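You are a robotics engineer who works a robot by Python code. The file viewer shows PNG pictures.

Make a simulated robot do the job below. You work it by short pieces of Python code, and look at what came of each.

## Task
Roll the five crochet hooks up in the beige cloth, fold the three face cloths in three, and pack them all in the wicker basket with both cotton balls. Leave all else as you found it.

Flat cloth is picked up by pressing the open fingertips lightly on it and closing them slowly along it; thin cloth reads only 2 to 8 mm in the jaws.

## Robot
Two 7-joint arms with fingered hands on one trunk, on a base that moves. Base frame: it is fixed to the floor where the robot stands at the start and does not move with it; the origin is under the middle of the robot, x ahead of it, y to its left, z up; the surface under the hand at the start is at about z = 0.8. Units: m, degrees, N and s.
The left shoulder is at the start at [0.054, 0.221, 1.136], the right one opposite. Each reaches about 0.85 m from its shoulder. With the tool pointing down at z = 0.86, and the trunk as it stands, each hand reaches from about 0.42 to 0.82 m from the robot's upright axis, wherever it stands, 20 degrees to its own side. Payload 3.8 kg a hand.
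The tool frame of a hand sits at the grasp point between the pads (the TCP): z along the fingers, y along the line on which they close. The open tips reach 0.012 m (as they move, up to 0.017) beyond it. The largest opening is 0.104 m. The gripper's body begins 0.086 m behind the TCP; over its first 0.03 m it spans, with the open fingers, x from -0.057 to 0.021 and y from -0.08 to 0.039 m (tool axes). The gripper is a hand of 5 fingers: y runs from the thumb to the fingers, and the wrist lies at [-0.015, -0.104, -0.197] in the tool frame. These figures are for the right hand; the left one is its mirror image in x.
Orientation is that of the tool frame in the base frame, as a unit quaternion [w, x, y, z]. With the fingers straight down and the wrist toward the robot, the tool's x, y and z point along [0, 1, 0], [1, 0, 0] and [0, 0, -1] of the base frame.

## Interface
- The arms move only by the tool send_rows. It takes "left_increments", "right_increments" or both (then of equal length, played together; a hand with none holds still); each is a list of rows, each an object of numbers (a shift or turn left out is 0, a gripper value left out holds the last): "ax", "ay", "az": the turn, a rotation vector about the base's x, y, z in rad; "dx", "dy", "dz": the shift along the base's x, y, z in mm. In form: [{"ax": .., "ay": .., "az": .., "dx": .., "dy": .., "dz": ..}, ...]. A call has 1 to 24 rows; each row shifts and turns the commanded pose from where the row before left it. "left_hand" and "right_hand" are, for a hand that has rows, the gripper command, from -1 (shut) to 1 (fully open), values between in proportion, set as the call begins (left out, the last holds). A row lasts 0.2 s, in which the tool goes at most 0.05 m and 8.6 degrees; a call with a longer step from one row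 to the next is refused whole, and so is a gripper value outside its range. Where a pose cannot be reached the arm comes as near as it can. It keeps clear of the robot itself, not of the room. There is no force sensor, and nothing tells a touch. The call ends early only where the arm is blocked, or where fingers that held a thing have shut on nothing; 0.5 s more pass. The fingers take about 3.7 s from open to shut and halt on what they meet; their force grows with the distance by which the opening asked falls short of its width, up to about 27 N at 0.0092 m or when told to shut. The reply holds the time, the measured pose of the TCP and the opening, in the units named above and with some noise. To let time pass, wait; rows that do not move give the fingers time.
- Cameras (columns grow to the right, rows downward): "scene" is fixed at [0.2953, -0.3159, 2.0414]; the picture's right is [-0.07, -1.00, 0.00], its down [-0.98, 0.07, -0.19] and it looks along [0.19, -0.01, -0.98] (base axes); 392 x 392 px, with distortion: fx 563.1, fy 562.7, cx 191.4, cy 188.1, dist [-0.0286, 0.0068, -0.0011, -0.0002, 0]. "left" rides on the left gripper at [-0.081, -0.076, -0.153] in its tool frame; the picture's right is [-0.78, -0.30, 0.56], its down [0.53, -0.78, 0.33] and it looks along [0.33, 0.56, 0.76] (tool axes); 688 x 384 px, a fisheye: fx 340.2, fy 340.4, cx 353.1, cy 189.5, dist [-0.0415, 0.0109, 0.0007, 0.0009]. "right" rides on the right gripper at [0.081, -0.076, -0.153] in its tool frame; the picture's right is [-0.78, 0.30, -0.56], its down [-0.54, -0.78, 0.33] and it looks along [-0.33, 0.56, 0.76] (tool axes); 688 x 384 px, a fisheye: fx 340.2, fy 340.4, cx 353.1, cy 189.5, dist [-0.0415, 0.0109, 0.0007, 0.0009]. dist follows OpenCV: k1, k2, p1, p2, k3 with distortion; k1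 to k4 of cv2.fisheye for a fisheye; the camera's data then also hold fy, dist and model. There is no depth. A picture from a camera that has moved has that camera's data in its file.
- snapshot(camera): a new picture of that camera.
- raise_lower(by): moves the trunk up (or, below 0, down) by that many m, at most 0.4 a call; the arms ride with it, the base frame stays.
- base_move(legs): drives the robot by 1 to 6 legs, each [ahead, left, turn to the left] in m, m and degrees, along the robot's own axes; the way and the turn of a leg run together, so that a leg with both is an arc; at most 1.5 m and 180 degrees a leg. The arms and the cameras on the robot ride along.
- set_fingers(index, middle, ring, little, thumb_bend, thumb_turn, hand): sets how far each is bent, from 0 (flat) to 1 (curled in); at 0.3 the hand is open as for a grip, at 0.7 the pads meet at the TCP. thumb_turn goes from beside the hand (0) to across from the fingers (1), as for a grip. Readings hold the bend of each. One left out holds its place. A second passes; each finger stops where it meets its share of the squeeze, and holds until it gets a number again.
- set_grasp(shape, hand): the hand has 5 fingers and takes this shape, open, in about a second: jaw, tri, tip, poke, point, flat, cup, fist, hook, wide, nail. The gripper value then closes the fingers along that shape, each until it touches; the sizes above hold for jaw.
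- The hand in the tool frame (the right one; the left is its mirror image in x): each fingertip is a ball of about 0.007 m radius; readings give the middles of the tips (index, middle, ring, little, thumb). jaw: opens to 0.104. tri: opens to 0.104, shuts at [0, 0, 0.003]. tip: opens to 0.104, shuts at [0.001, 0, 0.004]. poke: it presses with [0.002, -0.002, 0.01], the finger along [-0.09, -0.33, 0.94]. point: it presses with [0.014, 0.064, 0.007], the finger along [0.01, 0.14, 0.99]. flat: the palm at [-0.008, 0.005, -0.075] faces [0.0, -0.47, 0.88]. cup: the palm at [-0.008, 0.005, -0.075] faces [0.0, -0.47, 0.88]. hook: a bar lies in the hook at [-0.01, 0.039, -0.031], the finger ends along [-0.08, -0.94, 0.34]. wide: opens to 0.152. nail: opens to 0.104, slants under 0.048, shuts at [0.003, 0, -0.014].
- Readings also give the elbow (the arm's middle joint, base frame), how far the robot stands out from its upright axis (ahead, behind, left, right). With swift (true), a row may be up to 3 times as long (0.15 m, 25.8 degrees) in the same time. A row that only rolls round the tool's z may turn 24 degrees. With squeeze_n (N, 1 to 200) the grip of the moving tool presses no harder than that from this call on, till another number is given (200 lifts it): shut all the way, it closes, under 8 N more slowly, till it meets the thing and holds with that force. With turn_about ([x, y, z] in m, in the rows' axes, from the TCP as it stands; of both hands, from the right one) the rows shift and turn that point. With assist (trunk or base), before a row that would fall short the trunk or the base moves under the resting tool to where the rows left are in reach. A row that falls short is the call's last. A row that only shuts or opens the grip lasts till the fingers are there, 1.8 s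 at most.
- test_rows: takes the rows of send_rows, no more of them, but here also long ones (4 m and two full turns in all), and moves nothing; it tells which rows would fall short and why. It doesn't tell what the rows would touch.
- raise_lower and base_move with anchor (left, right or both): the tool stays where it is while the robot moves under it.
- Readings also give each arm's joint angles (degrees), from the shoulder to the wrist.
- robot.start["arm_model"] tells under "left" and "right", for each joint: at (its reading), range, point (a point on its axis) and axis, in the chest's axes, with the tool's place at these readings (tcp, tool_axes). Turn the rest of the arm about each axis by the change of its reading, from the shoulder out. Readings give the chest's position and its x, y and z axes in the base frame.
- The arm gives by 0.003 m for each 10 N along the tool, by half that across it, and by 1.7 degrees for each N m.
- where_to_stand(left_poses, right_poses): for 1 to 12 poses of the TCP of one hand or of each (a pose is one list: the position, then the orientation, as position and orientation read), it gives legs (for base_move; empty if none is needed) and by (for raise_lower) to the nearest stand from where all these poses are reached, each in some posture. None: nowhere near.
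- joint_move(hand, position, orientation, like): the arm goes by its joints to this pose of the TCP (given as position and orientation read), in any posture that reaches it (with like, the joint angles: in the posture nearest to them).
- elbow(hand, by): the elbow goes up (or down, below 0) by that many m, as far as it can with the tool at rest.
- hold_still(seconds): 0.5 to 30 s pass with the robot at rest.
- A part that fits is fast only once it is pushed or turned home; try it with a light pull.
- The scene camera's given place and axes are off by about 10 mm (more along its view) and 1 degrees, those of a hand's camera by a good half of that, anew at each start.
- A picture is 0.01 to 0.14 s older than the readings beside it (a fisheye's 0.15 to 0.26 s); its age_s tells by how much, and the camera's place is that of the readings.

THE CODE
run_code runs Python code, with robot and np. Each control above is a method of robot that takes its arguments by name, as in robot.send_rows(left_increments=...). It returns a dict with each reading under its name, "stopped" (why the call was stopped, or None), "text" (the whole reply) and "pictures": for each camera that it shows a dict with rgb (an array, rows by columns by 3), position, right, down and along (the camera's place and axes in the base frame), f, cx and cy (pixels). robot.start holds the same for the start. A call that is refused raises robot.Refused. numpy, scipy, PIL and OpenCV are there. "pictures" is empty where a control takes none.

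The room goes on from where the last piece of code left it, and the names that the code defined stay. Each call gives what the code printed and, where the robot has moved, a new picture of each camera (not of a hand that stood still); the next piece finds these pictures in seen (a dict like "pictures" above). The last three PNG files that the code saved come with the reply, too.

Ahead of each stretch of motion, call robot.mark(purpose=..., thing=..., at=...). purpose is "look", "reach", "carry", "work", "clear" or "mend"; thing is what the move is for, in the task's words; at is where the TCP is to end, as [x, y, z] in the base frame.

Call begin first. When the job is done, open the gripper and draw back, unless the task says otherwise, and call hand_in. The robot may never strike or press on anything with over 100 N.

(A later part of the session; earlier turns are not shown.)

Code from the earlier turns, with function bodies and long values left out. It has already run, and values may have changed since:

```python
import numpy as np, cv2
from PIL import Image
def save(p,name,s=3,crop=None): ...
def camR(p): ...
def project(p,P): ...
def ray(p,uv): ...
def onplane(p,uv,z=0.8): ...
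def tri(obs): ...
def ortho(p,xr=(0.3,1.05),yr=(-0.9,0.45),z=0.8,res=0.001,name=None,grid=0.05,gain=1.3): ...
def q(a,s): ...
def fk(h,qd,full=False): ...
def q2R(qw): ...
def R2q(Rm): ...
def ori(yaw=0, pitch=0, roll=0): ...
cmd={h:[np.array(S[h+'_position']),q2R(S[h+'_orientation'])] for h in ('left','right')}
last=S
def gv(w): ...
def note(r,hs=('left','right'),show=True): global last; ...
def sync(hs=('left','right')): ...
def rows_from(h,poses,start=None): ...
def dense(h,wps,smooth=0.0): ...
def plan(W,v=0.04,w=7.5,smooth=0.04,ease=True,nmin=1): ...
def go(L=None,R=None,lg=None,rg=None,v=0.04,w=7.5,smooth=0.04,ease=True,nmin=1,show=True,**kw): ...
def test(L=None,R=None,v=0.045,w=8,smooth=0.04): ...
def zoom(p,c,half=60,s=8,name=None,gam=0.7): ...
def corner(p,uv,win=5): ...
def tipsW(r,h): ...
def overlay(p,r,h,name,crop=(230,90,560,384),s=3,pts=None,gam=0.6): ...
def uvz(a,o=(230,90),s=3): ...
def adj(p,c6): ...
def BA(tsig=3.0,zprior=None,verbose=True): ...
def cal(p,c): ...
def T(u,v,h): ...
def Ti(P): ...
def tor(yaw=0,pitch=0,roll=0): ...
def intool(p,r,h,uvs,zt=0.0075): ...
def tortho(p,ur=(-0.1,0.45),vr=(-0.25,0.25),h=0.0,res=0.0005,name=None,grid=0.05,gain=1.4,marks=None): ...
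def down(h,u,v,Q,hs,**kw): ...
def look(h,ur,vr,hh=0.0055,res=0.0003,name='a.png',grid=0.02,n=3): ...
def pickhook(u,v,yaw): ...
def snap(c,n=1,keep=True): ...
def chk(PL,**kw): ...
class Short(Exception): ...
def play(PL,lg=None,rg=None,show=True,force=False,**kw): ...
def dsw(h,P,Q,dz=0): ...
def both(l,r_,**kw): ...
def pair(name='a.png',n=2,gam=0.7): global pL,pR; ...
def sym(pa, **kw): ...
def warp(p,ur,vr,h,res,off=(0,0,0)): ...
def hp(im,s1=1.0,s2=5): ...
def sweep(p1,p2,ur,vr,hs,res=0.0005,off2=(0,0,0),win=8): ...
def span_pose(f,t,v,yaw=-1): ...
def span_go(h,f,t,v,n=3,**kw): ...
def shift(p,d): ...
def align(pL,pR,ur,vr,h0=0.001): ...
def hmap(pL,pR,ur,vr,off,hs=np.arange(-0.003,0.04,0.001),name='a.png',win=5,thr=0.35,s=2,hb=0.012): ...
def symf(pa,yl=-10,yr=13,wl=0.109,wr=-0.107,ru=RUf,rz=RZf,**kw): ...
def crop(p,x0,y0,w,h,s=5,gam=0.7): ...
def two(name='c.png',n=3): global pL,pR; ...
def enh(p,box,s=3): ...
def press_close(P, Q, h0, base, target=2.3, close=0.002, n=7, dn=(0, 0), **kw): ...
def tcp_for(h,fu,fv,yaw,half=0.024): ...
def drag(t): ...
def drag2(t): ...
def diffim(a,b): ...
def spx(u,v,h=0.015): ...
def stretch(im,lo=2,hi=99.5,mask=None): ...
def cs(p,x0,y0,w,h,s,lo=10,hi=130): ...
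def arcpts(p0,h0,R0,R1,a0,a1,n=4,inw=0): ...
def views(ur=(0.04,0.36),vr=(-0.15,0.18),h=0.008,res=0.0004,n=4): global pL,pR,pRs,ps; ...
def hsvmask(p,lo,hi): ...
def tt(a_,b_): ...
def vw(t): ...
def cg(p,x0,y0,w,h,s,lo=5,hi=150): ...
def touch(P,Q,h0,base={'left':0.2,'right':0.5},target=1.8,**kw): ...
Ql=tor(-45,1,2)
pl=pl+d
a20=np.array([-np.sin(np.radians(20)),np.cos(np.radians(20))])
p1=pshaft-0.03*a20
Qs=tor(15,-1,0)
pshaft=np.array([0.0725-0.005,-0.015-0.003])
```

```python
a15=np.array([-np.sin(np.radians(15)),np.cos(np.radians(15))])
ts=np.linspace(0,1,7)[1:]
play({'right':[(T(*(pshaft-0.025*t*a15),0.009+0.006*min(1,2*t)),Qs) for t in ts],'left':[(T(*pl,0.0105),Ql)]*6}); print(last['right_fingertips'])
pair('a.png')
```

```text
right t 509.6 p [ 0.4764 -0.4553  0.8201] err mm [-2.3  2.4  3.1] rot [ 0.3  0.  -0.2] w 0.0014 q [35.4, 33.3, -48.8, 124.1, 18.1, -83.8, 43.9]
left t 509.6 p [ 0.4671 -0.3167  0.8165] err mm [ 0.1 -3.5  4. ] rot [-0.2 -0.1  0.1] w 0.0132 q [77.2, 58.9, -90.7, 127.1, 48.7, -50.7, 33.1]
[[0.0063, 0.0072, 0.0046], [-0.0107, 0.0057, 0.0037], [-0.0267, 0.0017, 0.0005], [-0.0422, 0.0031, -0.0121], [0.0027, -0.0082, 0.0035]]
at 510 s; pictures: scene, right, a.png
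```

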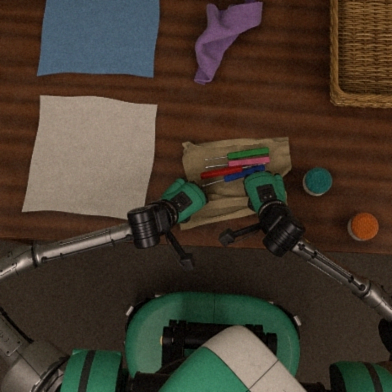

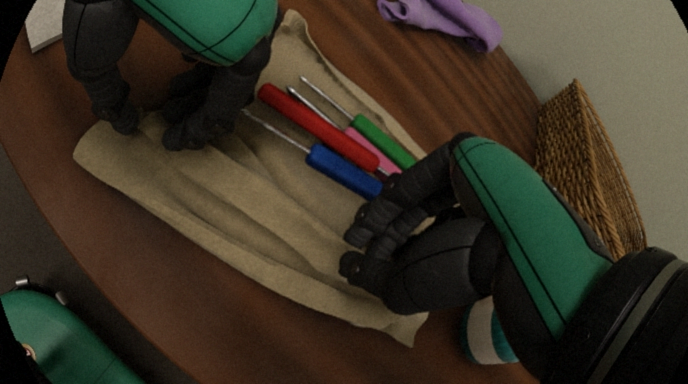

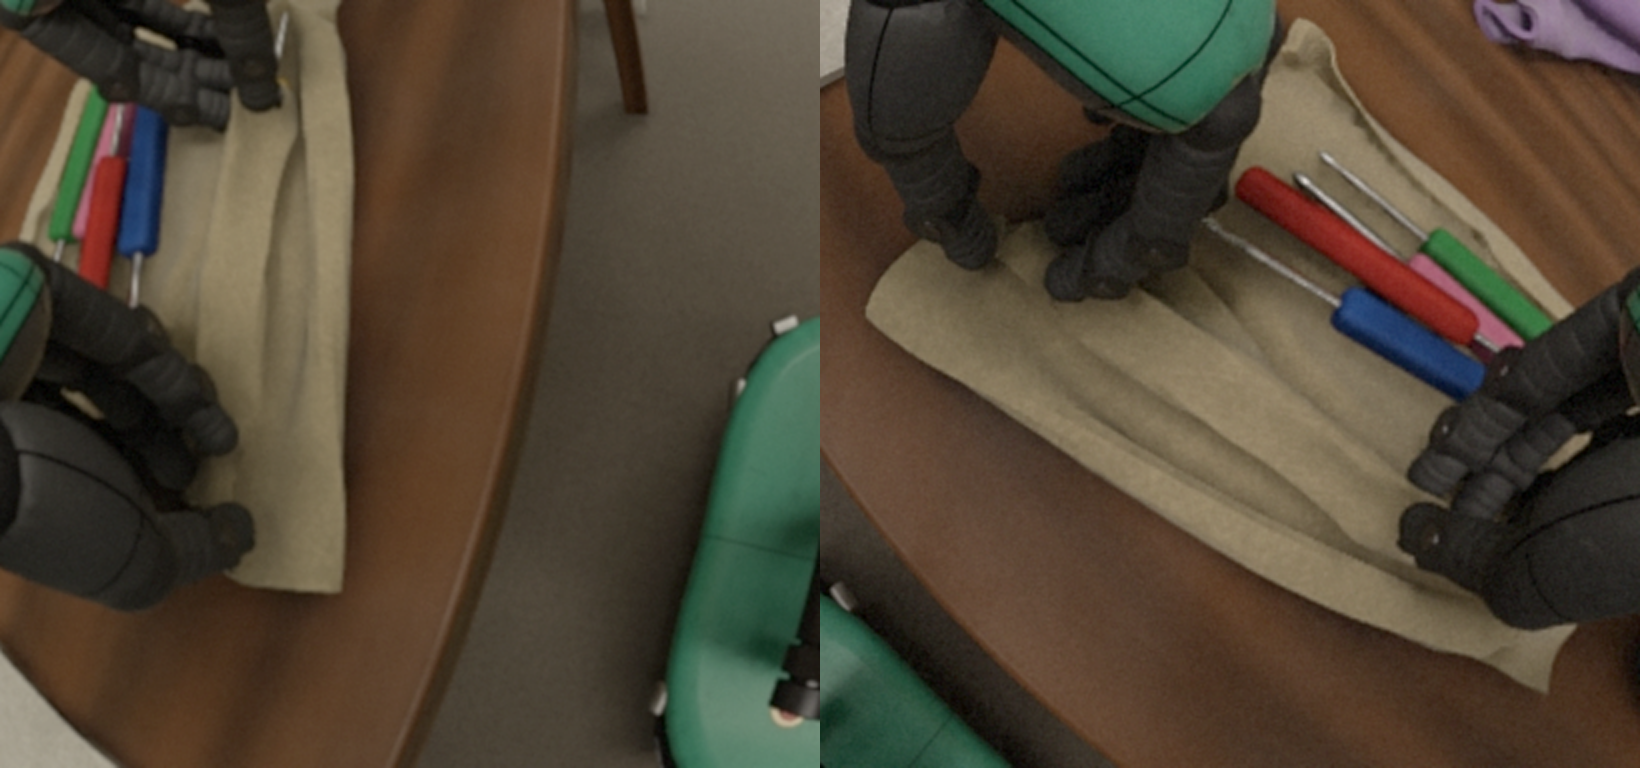

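```python
p1=pshaft-0.025*a15
play({'right':[(T(*p1,0.018),Qs),(T(*p1,0.02),Qs),(T(*p1,0.024),Qs)],'left':[(T(*pl,0.012),Ql)]*3},rg=gv(0.02),squeeze_n=200,show=False)
go(R=[(T(p1[0]-0.01,p1[1]-0.03,0.06),tor(25,-1,0))],v=0.02)
views(ur=(-0.03,0.27),h=0.012)
```

```text
right t 515.8 p [ 0.4631 -0.485   0.8628] err mm [-1.6  1.1  0.8] rot [-0.1  0.2 -0.1] w 0.0219 q [37.4, 42.2, -42.2, 130.1, 33.8, -81.7, 33.9]
at 516 s; pictures: scene, right, a.png, b.png, c.png
```

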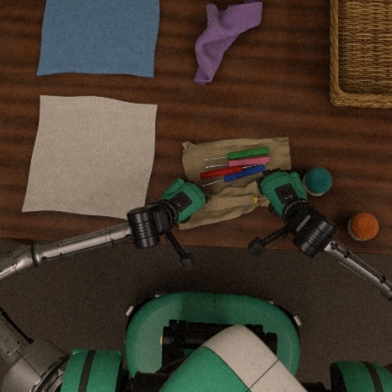

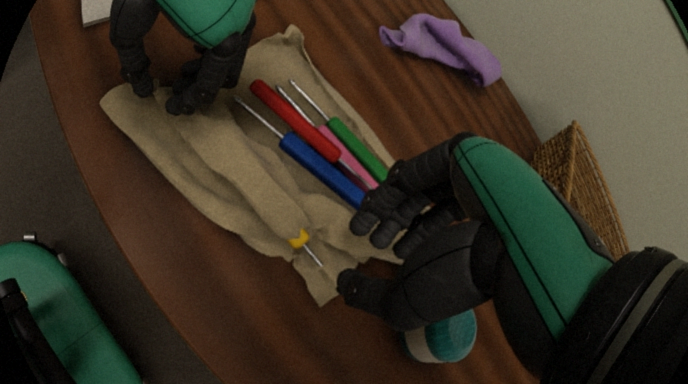

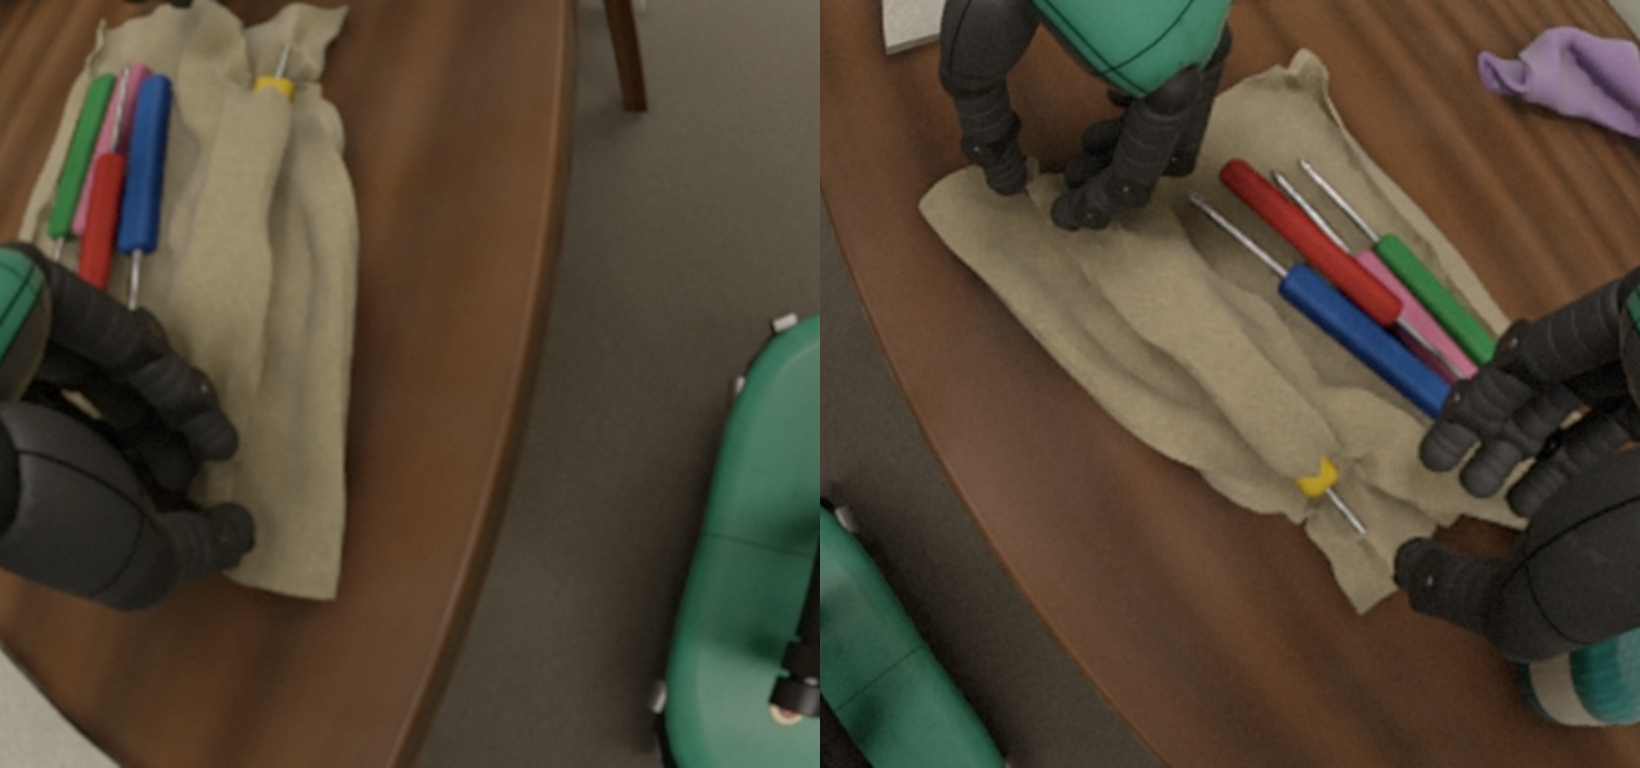

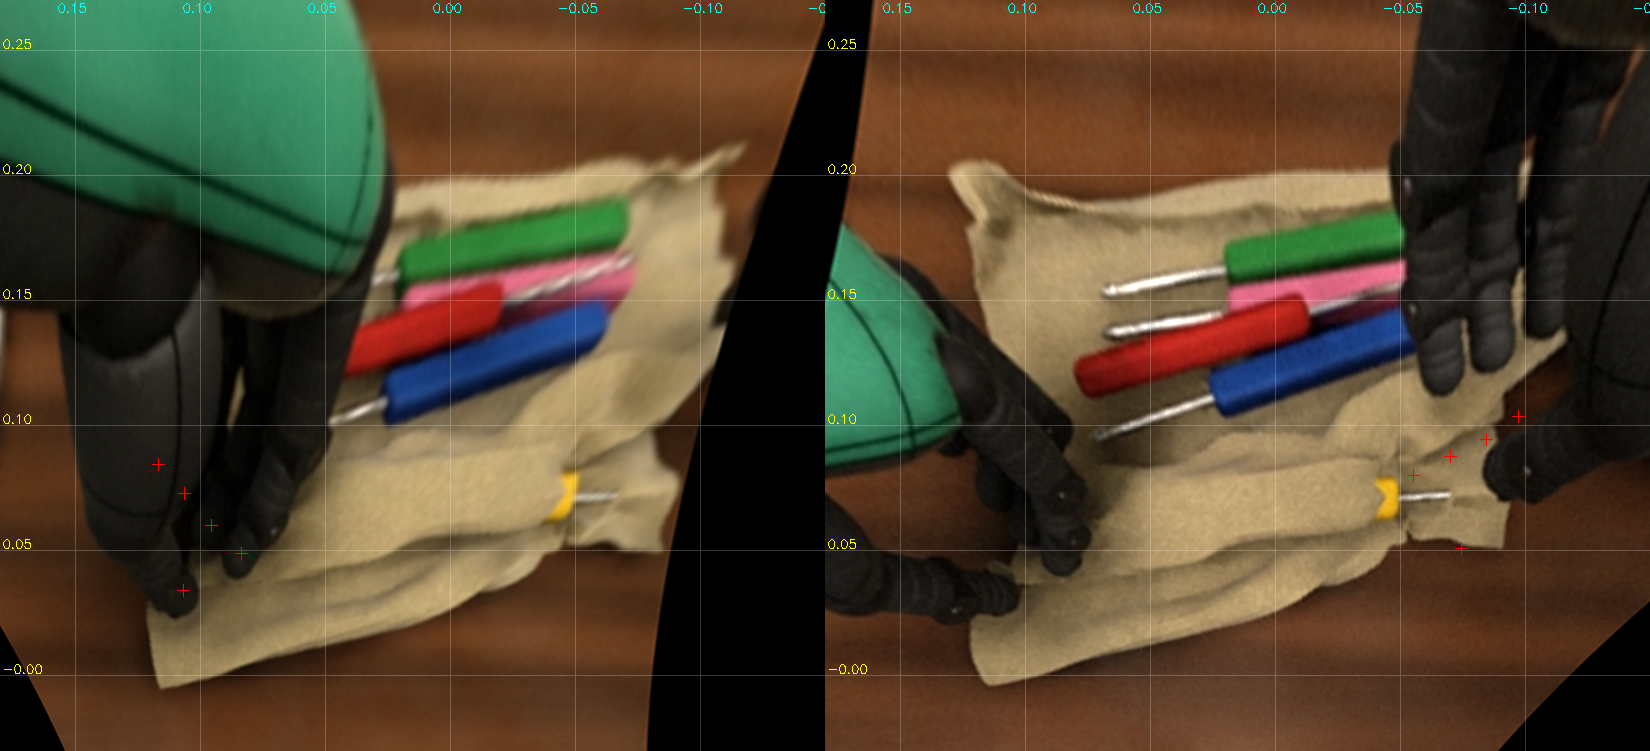

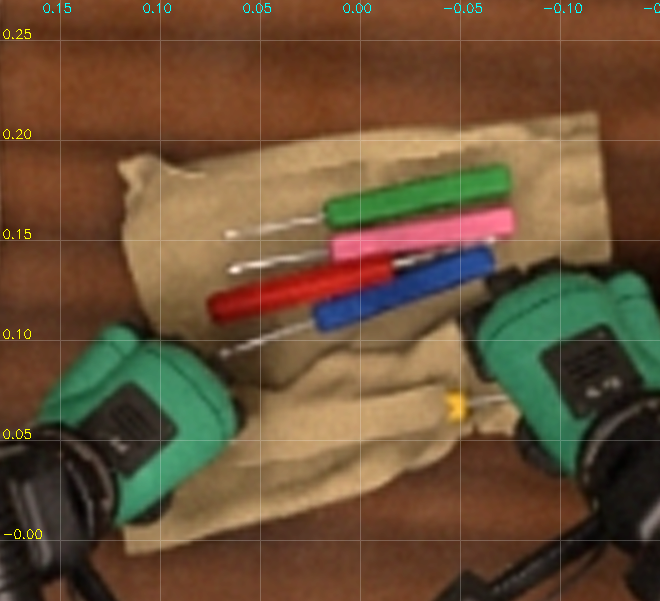

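```python
pL=cal(snap('left',6),'left'); pR=cal(snap('right',6),'right'); pRs=shift(pR,(0.0055,0.003,0.0055))
Image.fromarray(np.hstack([cg(pL,340,0,100,90,8),cg(pR,265,205,100,90,8,5,120)])).save('a.png')
print(tt((390,38),(305,246)),tt((394,23),(323,266)),tt((387,43),(298,238)))
```

```text
(array([ 0.0722, -0.0518,  0.0097]), np.float64(0.4)) (array([ 0.077 , -0.0722,  0.0054]), np.float64(0.1)) (array([ 0.0698, -0.0438,  0.0133]), np.float64(0.1))
at 516 s; pictures: a.png
```

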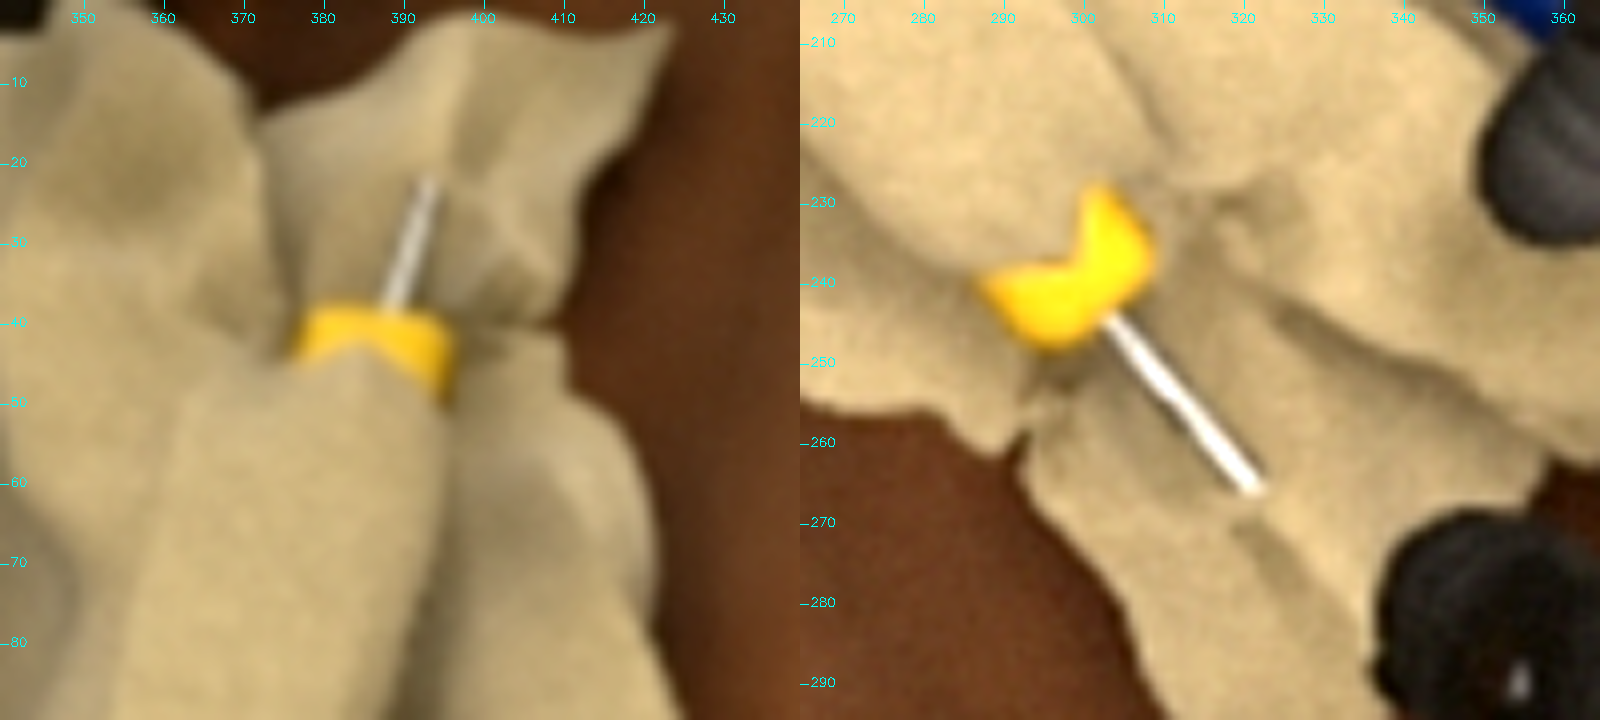

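```python
r=robot.set_grasp(shape='tip',hand='right'); note(r,('right',)); print(r['right_fingertips'])
Qs=tor(13,-1,-4); pshaft=np.array([0.0665,-0.0505])
robot.mark(purpose='mend',thing='yellow crochet hook',at=list(T(*pshaft,0.008)))
go(R=[(T(*pshaft,0.04),Qs)],rg=gv(0.026),nmin=12,show=False); print(last['right_fingertips'])
go(R=[(T(*pshaft,0.018),Qs)],v=0.012)
pair('a.png')
Image.fromarray(np.hstack([cg(pL,335,0,110,100,7),cg(pR,295,195,110,100,7,5,120)])).save('b.png')
```

```text
right t 516.7 p [ 0.4628 -0.4852  0.8629] err mm [-1.9  0.9  0.9] rot [-0.1  0.2 -0.1] w 0.0937 q [37.4, 42.2, -42.2, 130.1, 33.8, -81.8, 33.9]
[[-0.0003, 0.0582, 0.002], [-0.0084, -0.0039, -0.043], [-0.0257, -0.0076, -0.0517], [-0.0352, -0.0089, -0.057], [-0.0005, -0.0581, 0.0014]]
[[0.0001, 0.0185, 0.0041], [-0.0083, -0.0033, -0.0467], [-0.0244, -0.0065, -0.055], [-0.0361, -0.0077, -0.0623], [-0.001, -0.0202, 0.003]]
right t 520.5 p [ 0.4685 -0.4652  0.8205] err mm [-1.6 -0.2  0.5] rot [ 0.3  0.1 -0.2] w 0.0246 q [36.6, 34.0, -51.4, 125.7, 14.8, -88.0, 46.0]
at 520 s; pictures: scene, right, a.png, b.png
```

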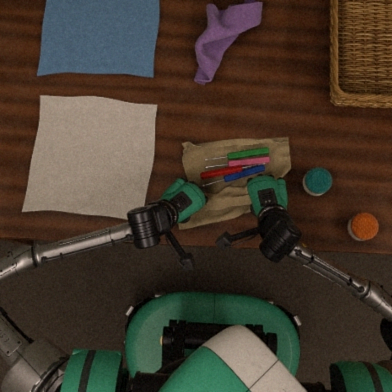

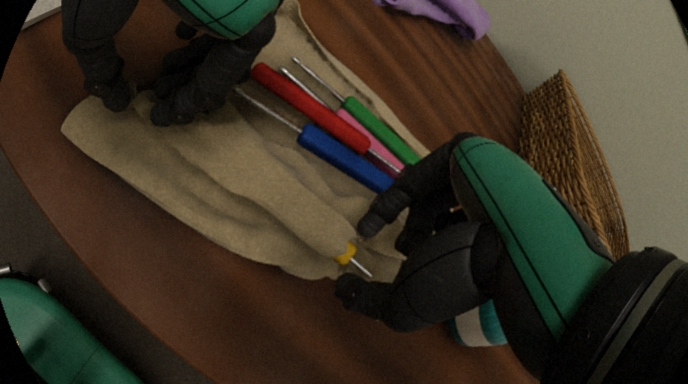

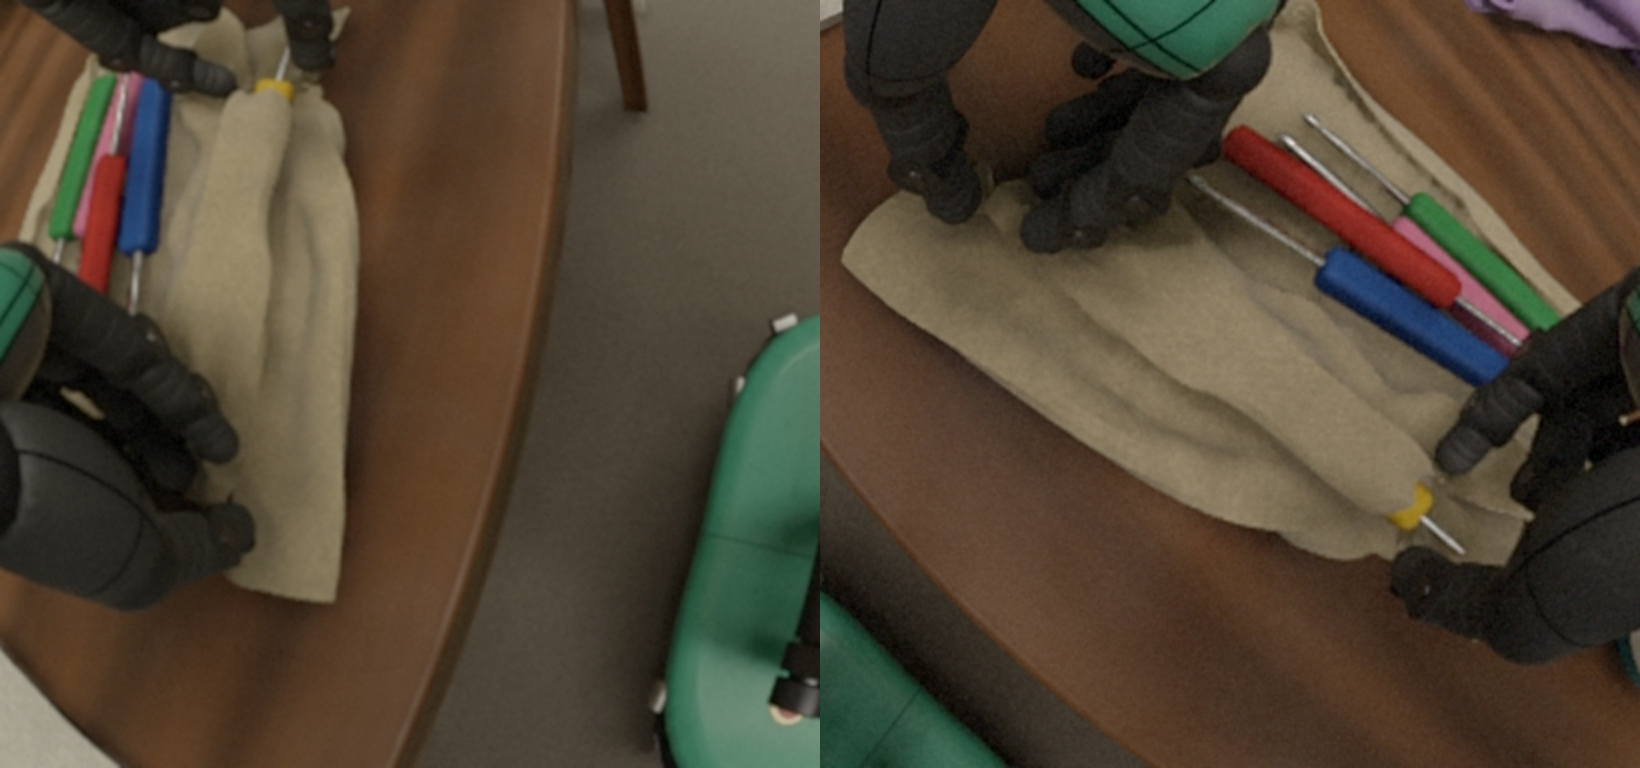

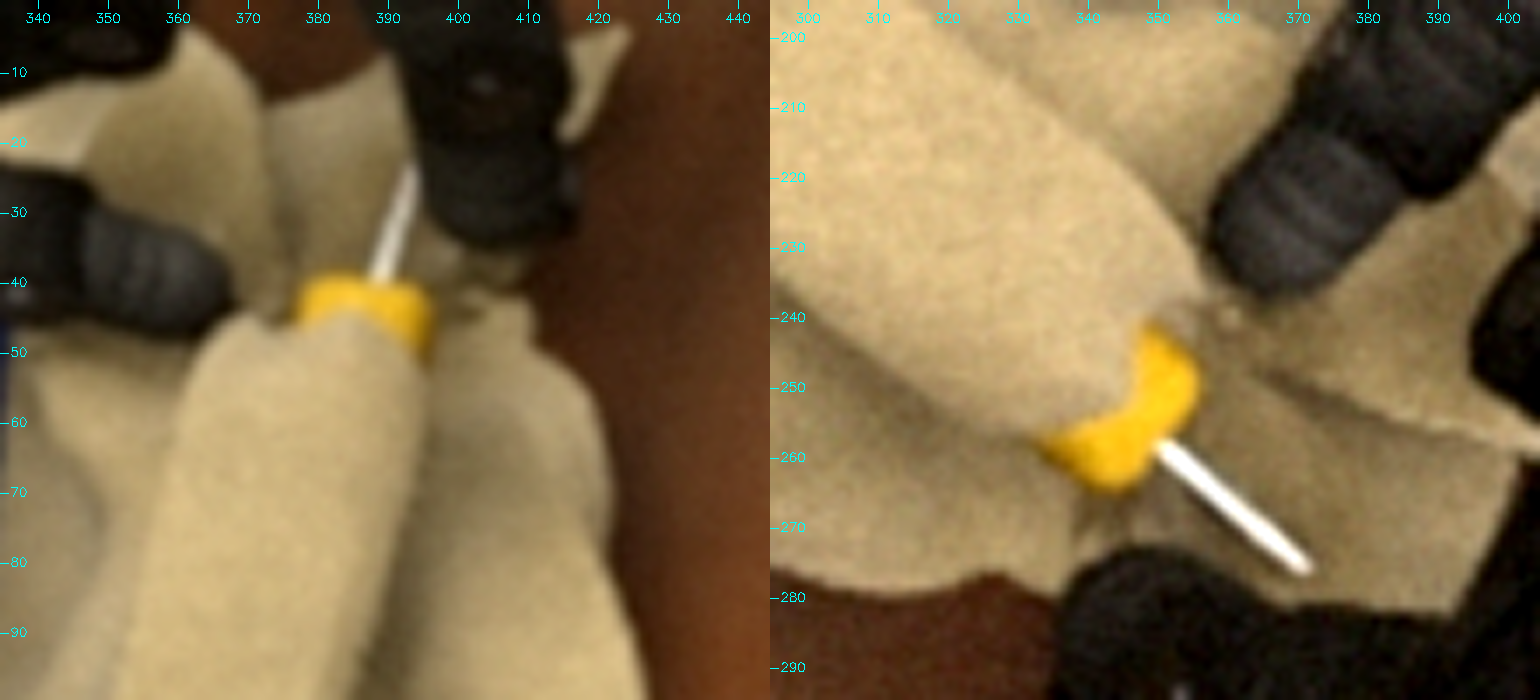

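```python
pRs=shift(pR,(0.0055,0.003,0.0055))
print('index',tt((361,41),(365,229))); print('thumb',tt((404,26),(346,283))); print('shaft root',tt((389,40),(350,258))); print('entry',tt((393,24),(371,276)))
print([np.round(Ti(x+np.array([0.0055,0.003,0.0055])),4) for x in tipsW(last,'right')[[0,4]]])
```

```text
index (array([ 0.0875, -0.043 ,  0.0218]), np.float64(0.6))
thumb (array([ 0.0489, -0.0486,  0.0256]), np.float64(0.4))
shaft root (array([ 0.0714, -0.0498,  0.0109]), np.float64(0.1))
entry (array([ 0.076 , -0.071 ,  0.0071]), np.float64(0.9))
[array([ 0.0881, -0.0433,  0.0202]), array([ 0.0506, -0.0529,  0.0208])]
at 520 s; pictures: none, as the robot has not moved
```

```python
pshaft=pshaft+np.array([0.002,0.0018])
go(R=[(T(*pshaft,0.0078),Qs)],v=0.006,show=True)
play({'right':[(T(*pshaft,0.0078),Qs)]*5},rg=-1,squeeze_n=20); print(last['right_fingertips'])
a12=np.array([-np.sin(np.radians(12)),np.cos(np.radians(12))])
f=np.array(last['right_fingertips']); gap=f[0,1]-f[4,1]-0.014; print('gap',gap)
if gap>0.007:
    ts=np.linspace(0,1,7)[1:]
    play({'right':[(T(*(pshaft-0.025*t*a12),0.0085+0.008*min(1,2*t)),Qs) for t in ts],'left':[(T(*pl,0.0105),Ql)]*6}); print(last['right_fingertips'])
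pair('a.png')
```

```text
right t 521.4 p [ 0.4711 -0.4633  0.8108] err mm [-1.3  0.1  1. ] rot [ 0.1  0.1 -0.2] w 0.0246 q [36.0, 33.7, -52.0, 124.3, 13.7, -86.5, 46.1]
right t 524.0 p [ 0.4712 -0.4633  0.8119] err mm [-1.2  0.1  2.1] rot [ 0.3 -0.  -0.2] w 0.0027 q [36.1, 33.7, -51.9, 124.4, 13.8, -86.6, 46.1]
[[0.0014, 0.0065, 0.0042], [-0.009, -0.0026, -0.0581], [-0.0254, -0.006, -0.0639], [-0.0371, -0.0073, -0.0691], [-0.0029, -0.0168, 0.003]]
gap 0.009299999999999998
right t 525.9 p [ 0.4727 -0.4838  0.8193] err mm [-1.5  4.6  0.8] rot [ 0.1  0.1 -0.2] w 0.0003 q [35.7, 36.9, -49.1, 125.8, 16.8, -85.7, 44.7]
left t 525.9 p [ 0.4676 -0.3162  0.8167] err mm [ 0.6 -3.   4.2] rot [-0.2 -0.1  0.1] w 0.0124 q [77.1, 59.0, -90.5, 127.3, 48.7, -50.7, 33.1]
STOPPED stopped in row 6 (right hand): the held thing left the tool; the commanded pose is now the measured one
Traceback (most recent call last):
  File "code216", line 8, in <module>
    play({'right':[(T(*(pshaft-0.025*t*a12),0.0085+0.008*min(1,2*t)),Qs) for t in ts],'left':[(T(*pl,0.0105),Ql)]*6}); print(last['right_fingertips'])
    ~~~~^^^^^^^^^^^^^^^^^^^^^^^^^^^^^^^^^^^^^^^^^^^^^^^^^^^^^^^^^^^^^^^^^^^^^^^^^^^^^^^^^^^^^^^^^^^^^^^^^^^^^^^^^^^^^
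  File "code31", line 29, in play
    if bad: sync(tuple(PL)); raise Short()
                             ^^^^^^^^^^^^^
Short
at 526 s; pictures: scene, right
```

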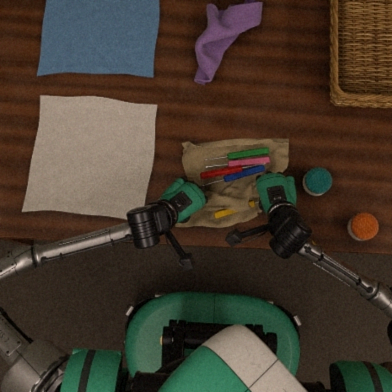

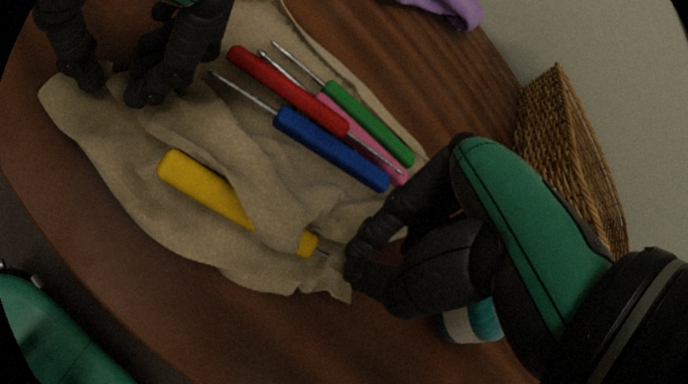

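```python
robot.mark(purpose='mend',thing='yellow crochet hook',at=list(T(0.04,0.03,0.02)))
pr_=Ti(cmd['right'][0])
go(L=[(T(*pl,0.018),Ql),(T(*pl,0.035),Ql),(T(0.045,0.06,0.06),tor(-5,-1,0))],R=[(T(pr_[0],pr_[1],0.025),Qs),(T(pr_[0]+0.003,pr_[1]-0.01,0.045),tor(30,-1,0)),(T(0.085,-0.09,0.06),tor(70,0,0))],lg=gv(0.03),rg=gv(0.008),v=0.014,smooth=0.012,squeeze_n=200)
views(ur=(-0.03,0.27),h=0.012)
```

```text
left t 528.5 p [ 0.4636 -0.3518  0.8611] err mm [-0.   0.8 -0.9] rot [ 0.3 -0.   0.1] w 0.0289 q [76.3, 42.9, -85.0, 131.2, 33.3, -87.8, 82.1]
right t 528.5 p [ 0.4835 -0.5064  0.8623] err mm [0.3 0.2 0.3] rot [ 0.3 -0.1  0. ] w 0.007 q [46.1, 45.9, -40.7, 112.1, 75.0, -72.7, -24.0]
at 528 s; pictures: scene, right, left, a.png, b.png, c.png
```

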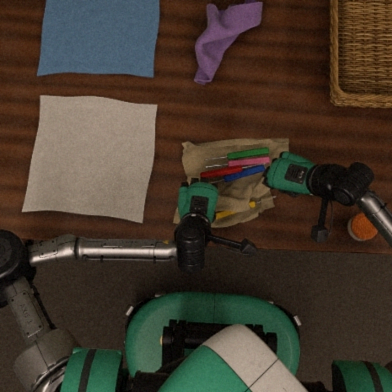

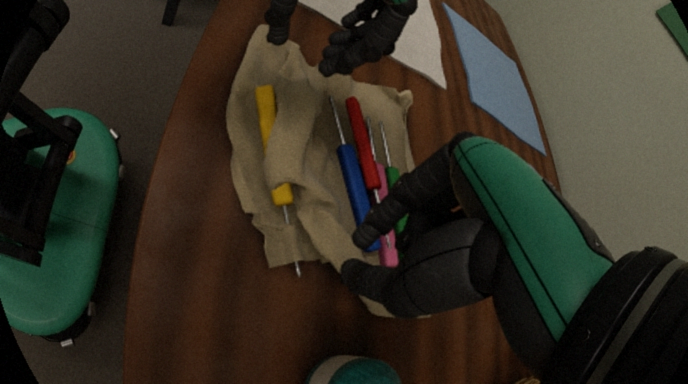

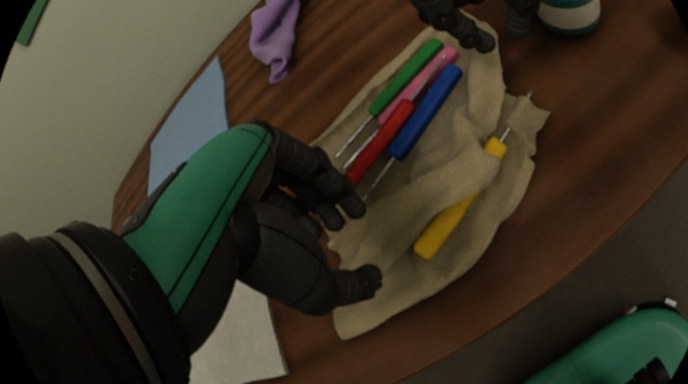

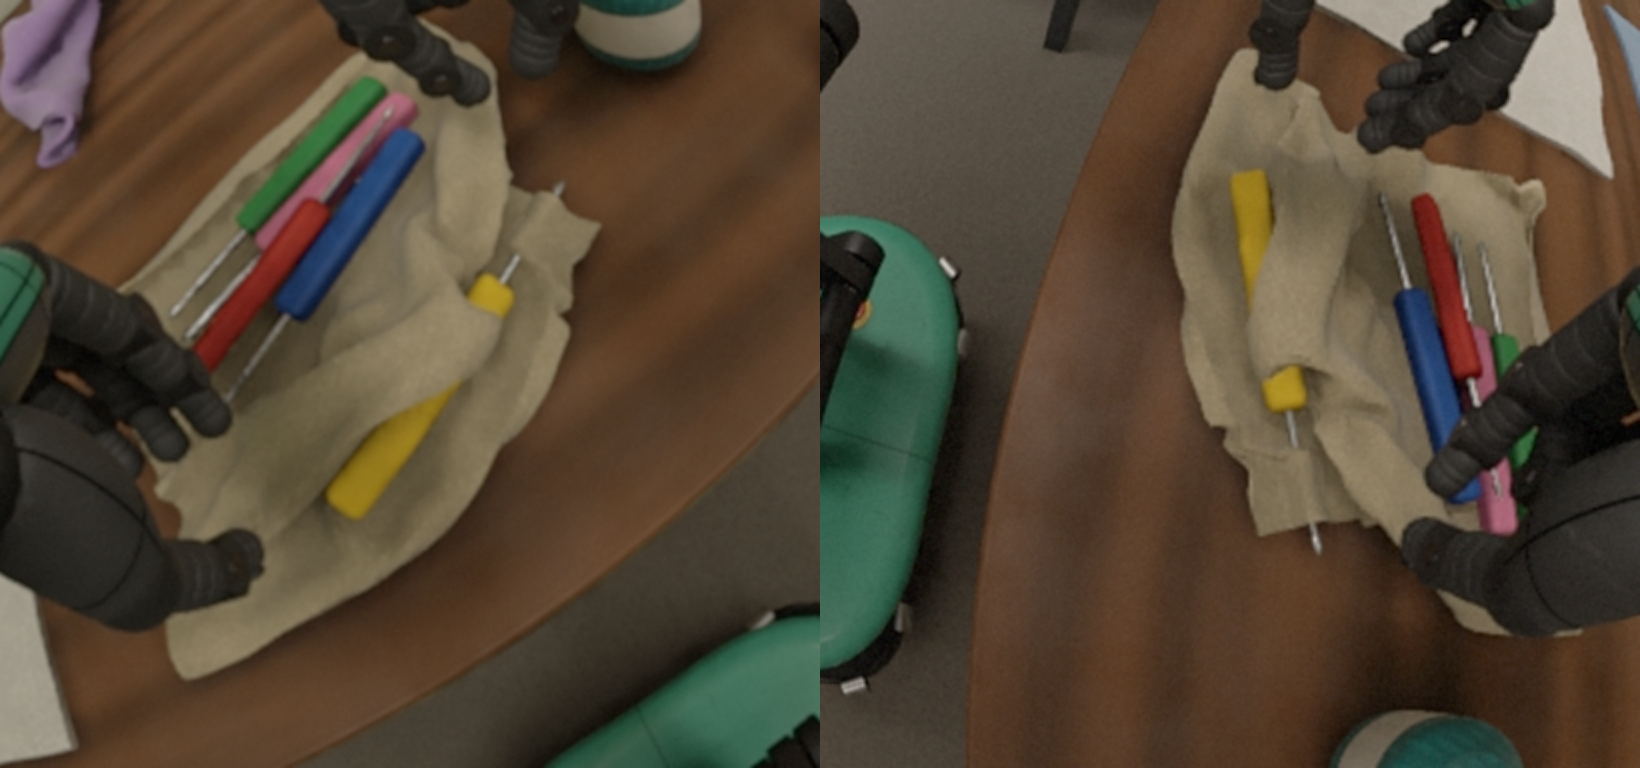

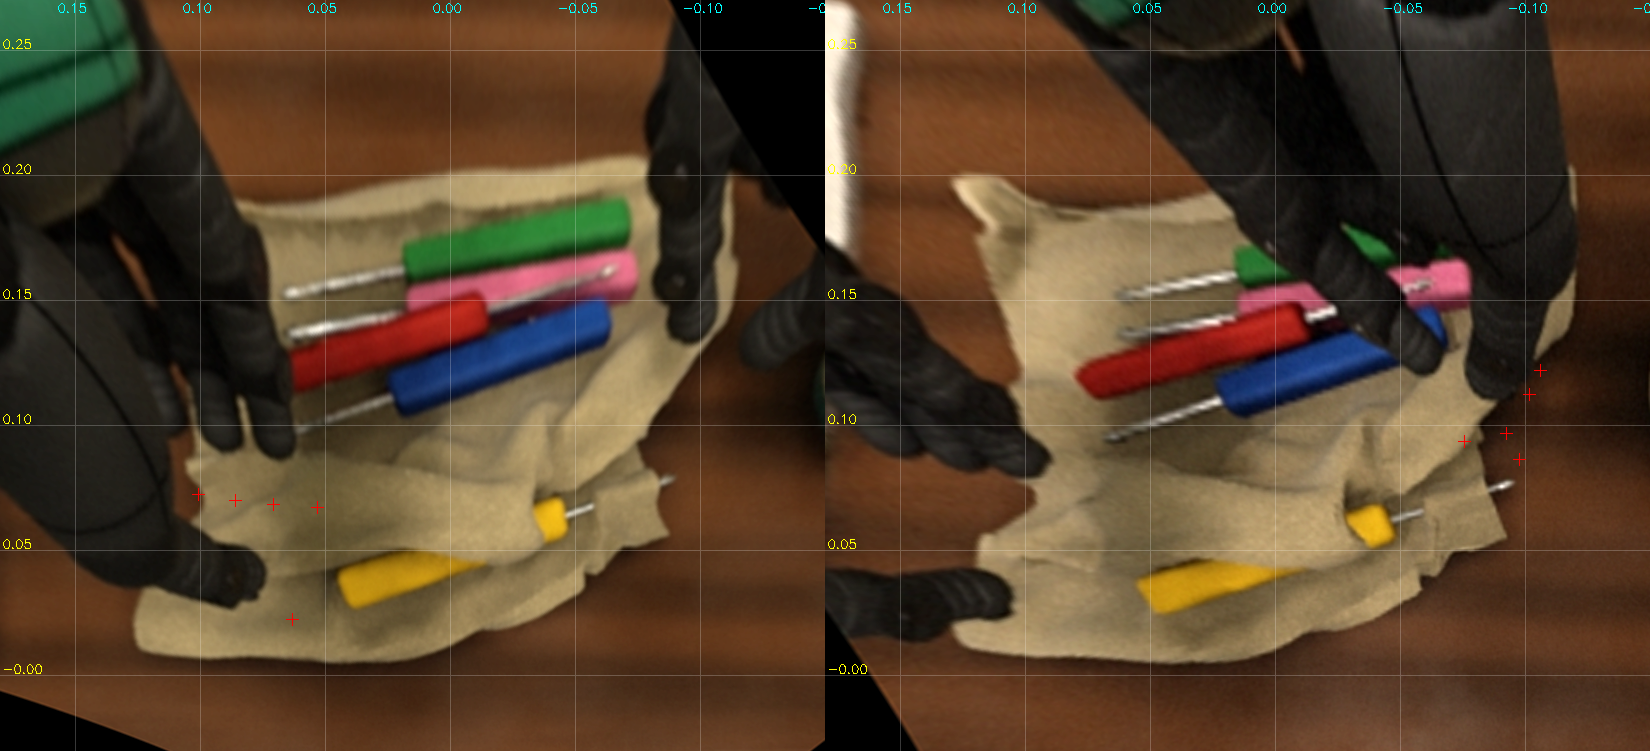

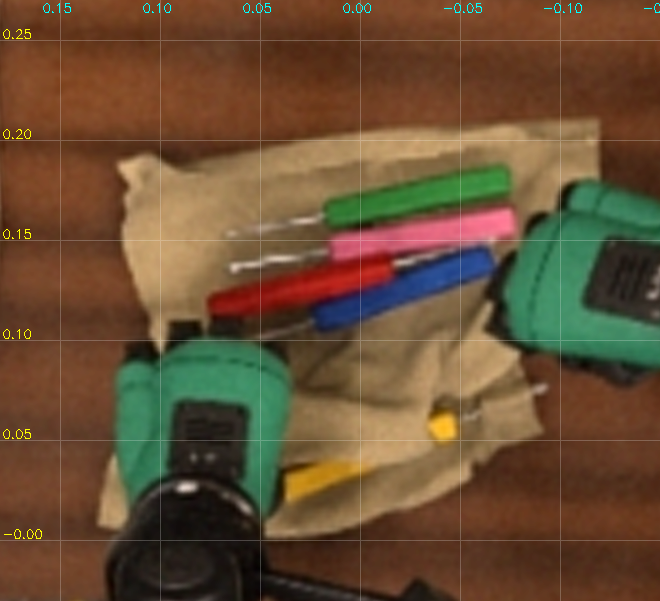

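```python
Image.fromarray(np.hstack([cg(pL,385,120,140,160,5),cg(pR,225,60,110,160,5,5,120)])).save('a.png')
print('butt near',tt((427,259),(257,89))); print('butt far',tt((414,248),(273,87)));print('root',tt((501,139),(284,204))); print('tip',tt((531,92),(298,275)))
```

```text
butt near (array([0.0243, 0.0377, 0.0215]), np.float64(0.1))
butt far (array([0.0347, 0.0407, 0.0259]), np.float64(1.0))
root (array([ 0.0615, -0.0469,  0.016 ]), np.float64(0.9))
tip (array([ 0.0822, -0.0923,  0.0029]), np.float64(1.5))
at 528 s; pictures: a.png
```

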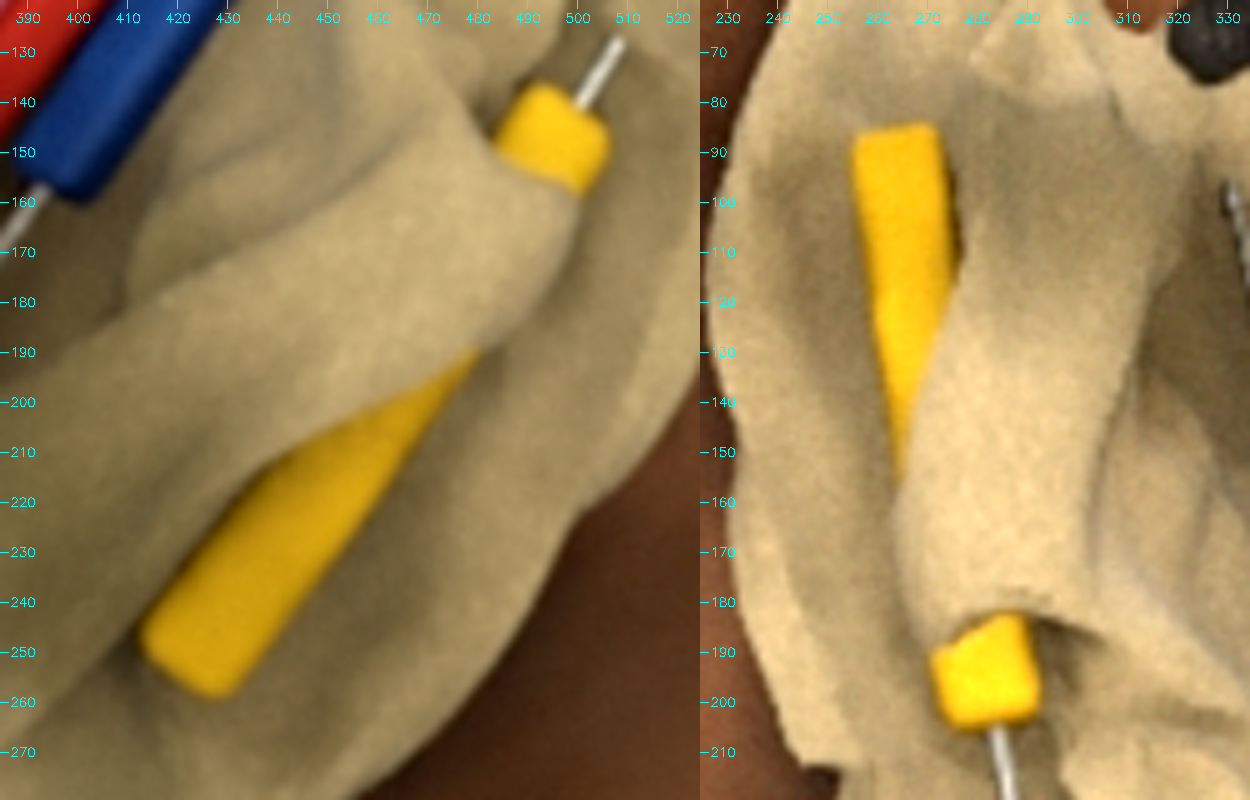

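```python
r=robot.set_grasp(shape='tip',hand='left'); note(r,('left',),False)
Qy=tor(15,-1,0); yv=np.array([np.cos(np.radians(20)),np.sin(np.radians(20))]); pb=np.array([0.0335,0.030])
Qn=tor(90,0,0); pn=np.array([0.089-0.005,-0.069-0.003])
go(L=[(T(*(pb-0.011*yv),0.048),Qy)],R=[(T(*pn,0.03),Qn)],lg=gv(0.024),nmin=13,show=False); print(last['left_fingertips'])
go(L=[(T(*(pb-0.011*yv),0.038),Qy),(T(*(pb-0.003*yv),0.031),Qy),(T(*pb,0.0245),Qy)],R=[(T(*pn,0.02),Qn),(T(*pn,0.013),Qn),(T(*pn,0.009),Qn)],v=0.006,smooth=0.004)
pair('a.png')
Image.fromarray(np.hstack([cg(pL,310,170,130,130,6),cg(pR,240,20,130,130,6,5,120)])).save('b.png')
```

```text
[[-0.0013, 0.0191, 0.0041], [0.009, -0.0034, -0.048], [0.0256, -0.0073, -0.0548], [0.0372, -0.0075, -0.0607], [0.0003, -0.0196, 0.003]]
left t 535.1 p [ 0.4475 -0.3796  0.8251] err mm [-0.7  1.2 -1.4] rot [0.1 0.4 0.1] w 0.0235 q [71.1, 28.5, -87.7, 122.9, 26.9, -104.3, 102.3]
right t 535.1 p [ 0.4846 -0.4889  0.8115] err mm [ 0.  -0.3  0.5] rot [ 0.1  0.2 -0.1] w 0.007 q [47.4, 39.0, -45.4, 100.2, 81.3, -76.1, -48.7]
at 535 s; pictures: scene, right, left, a.png, b.png
```

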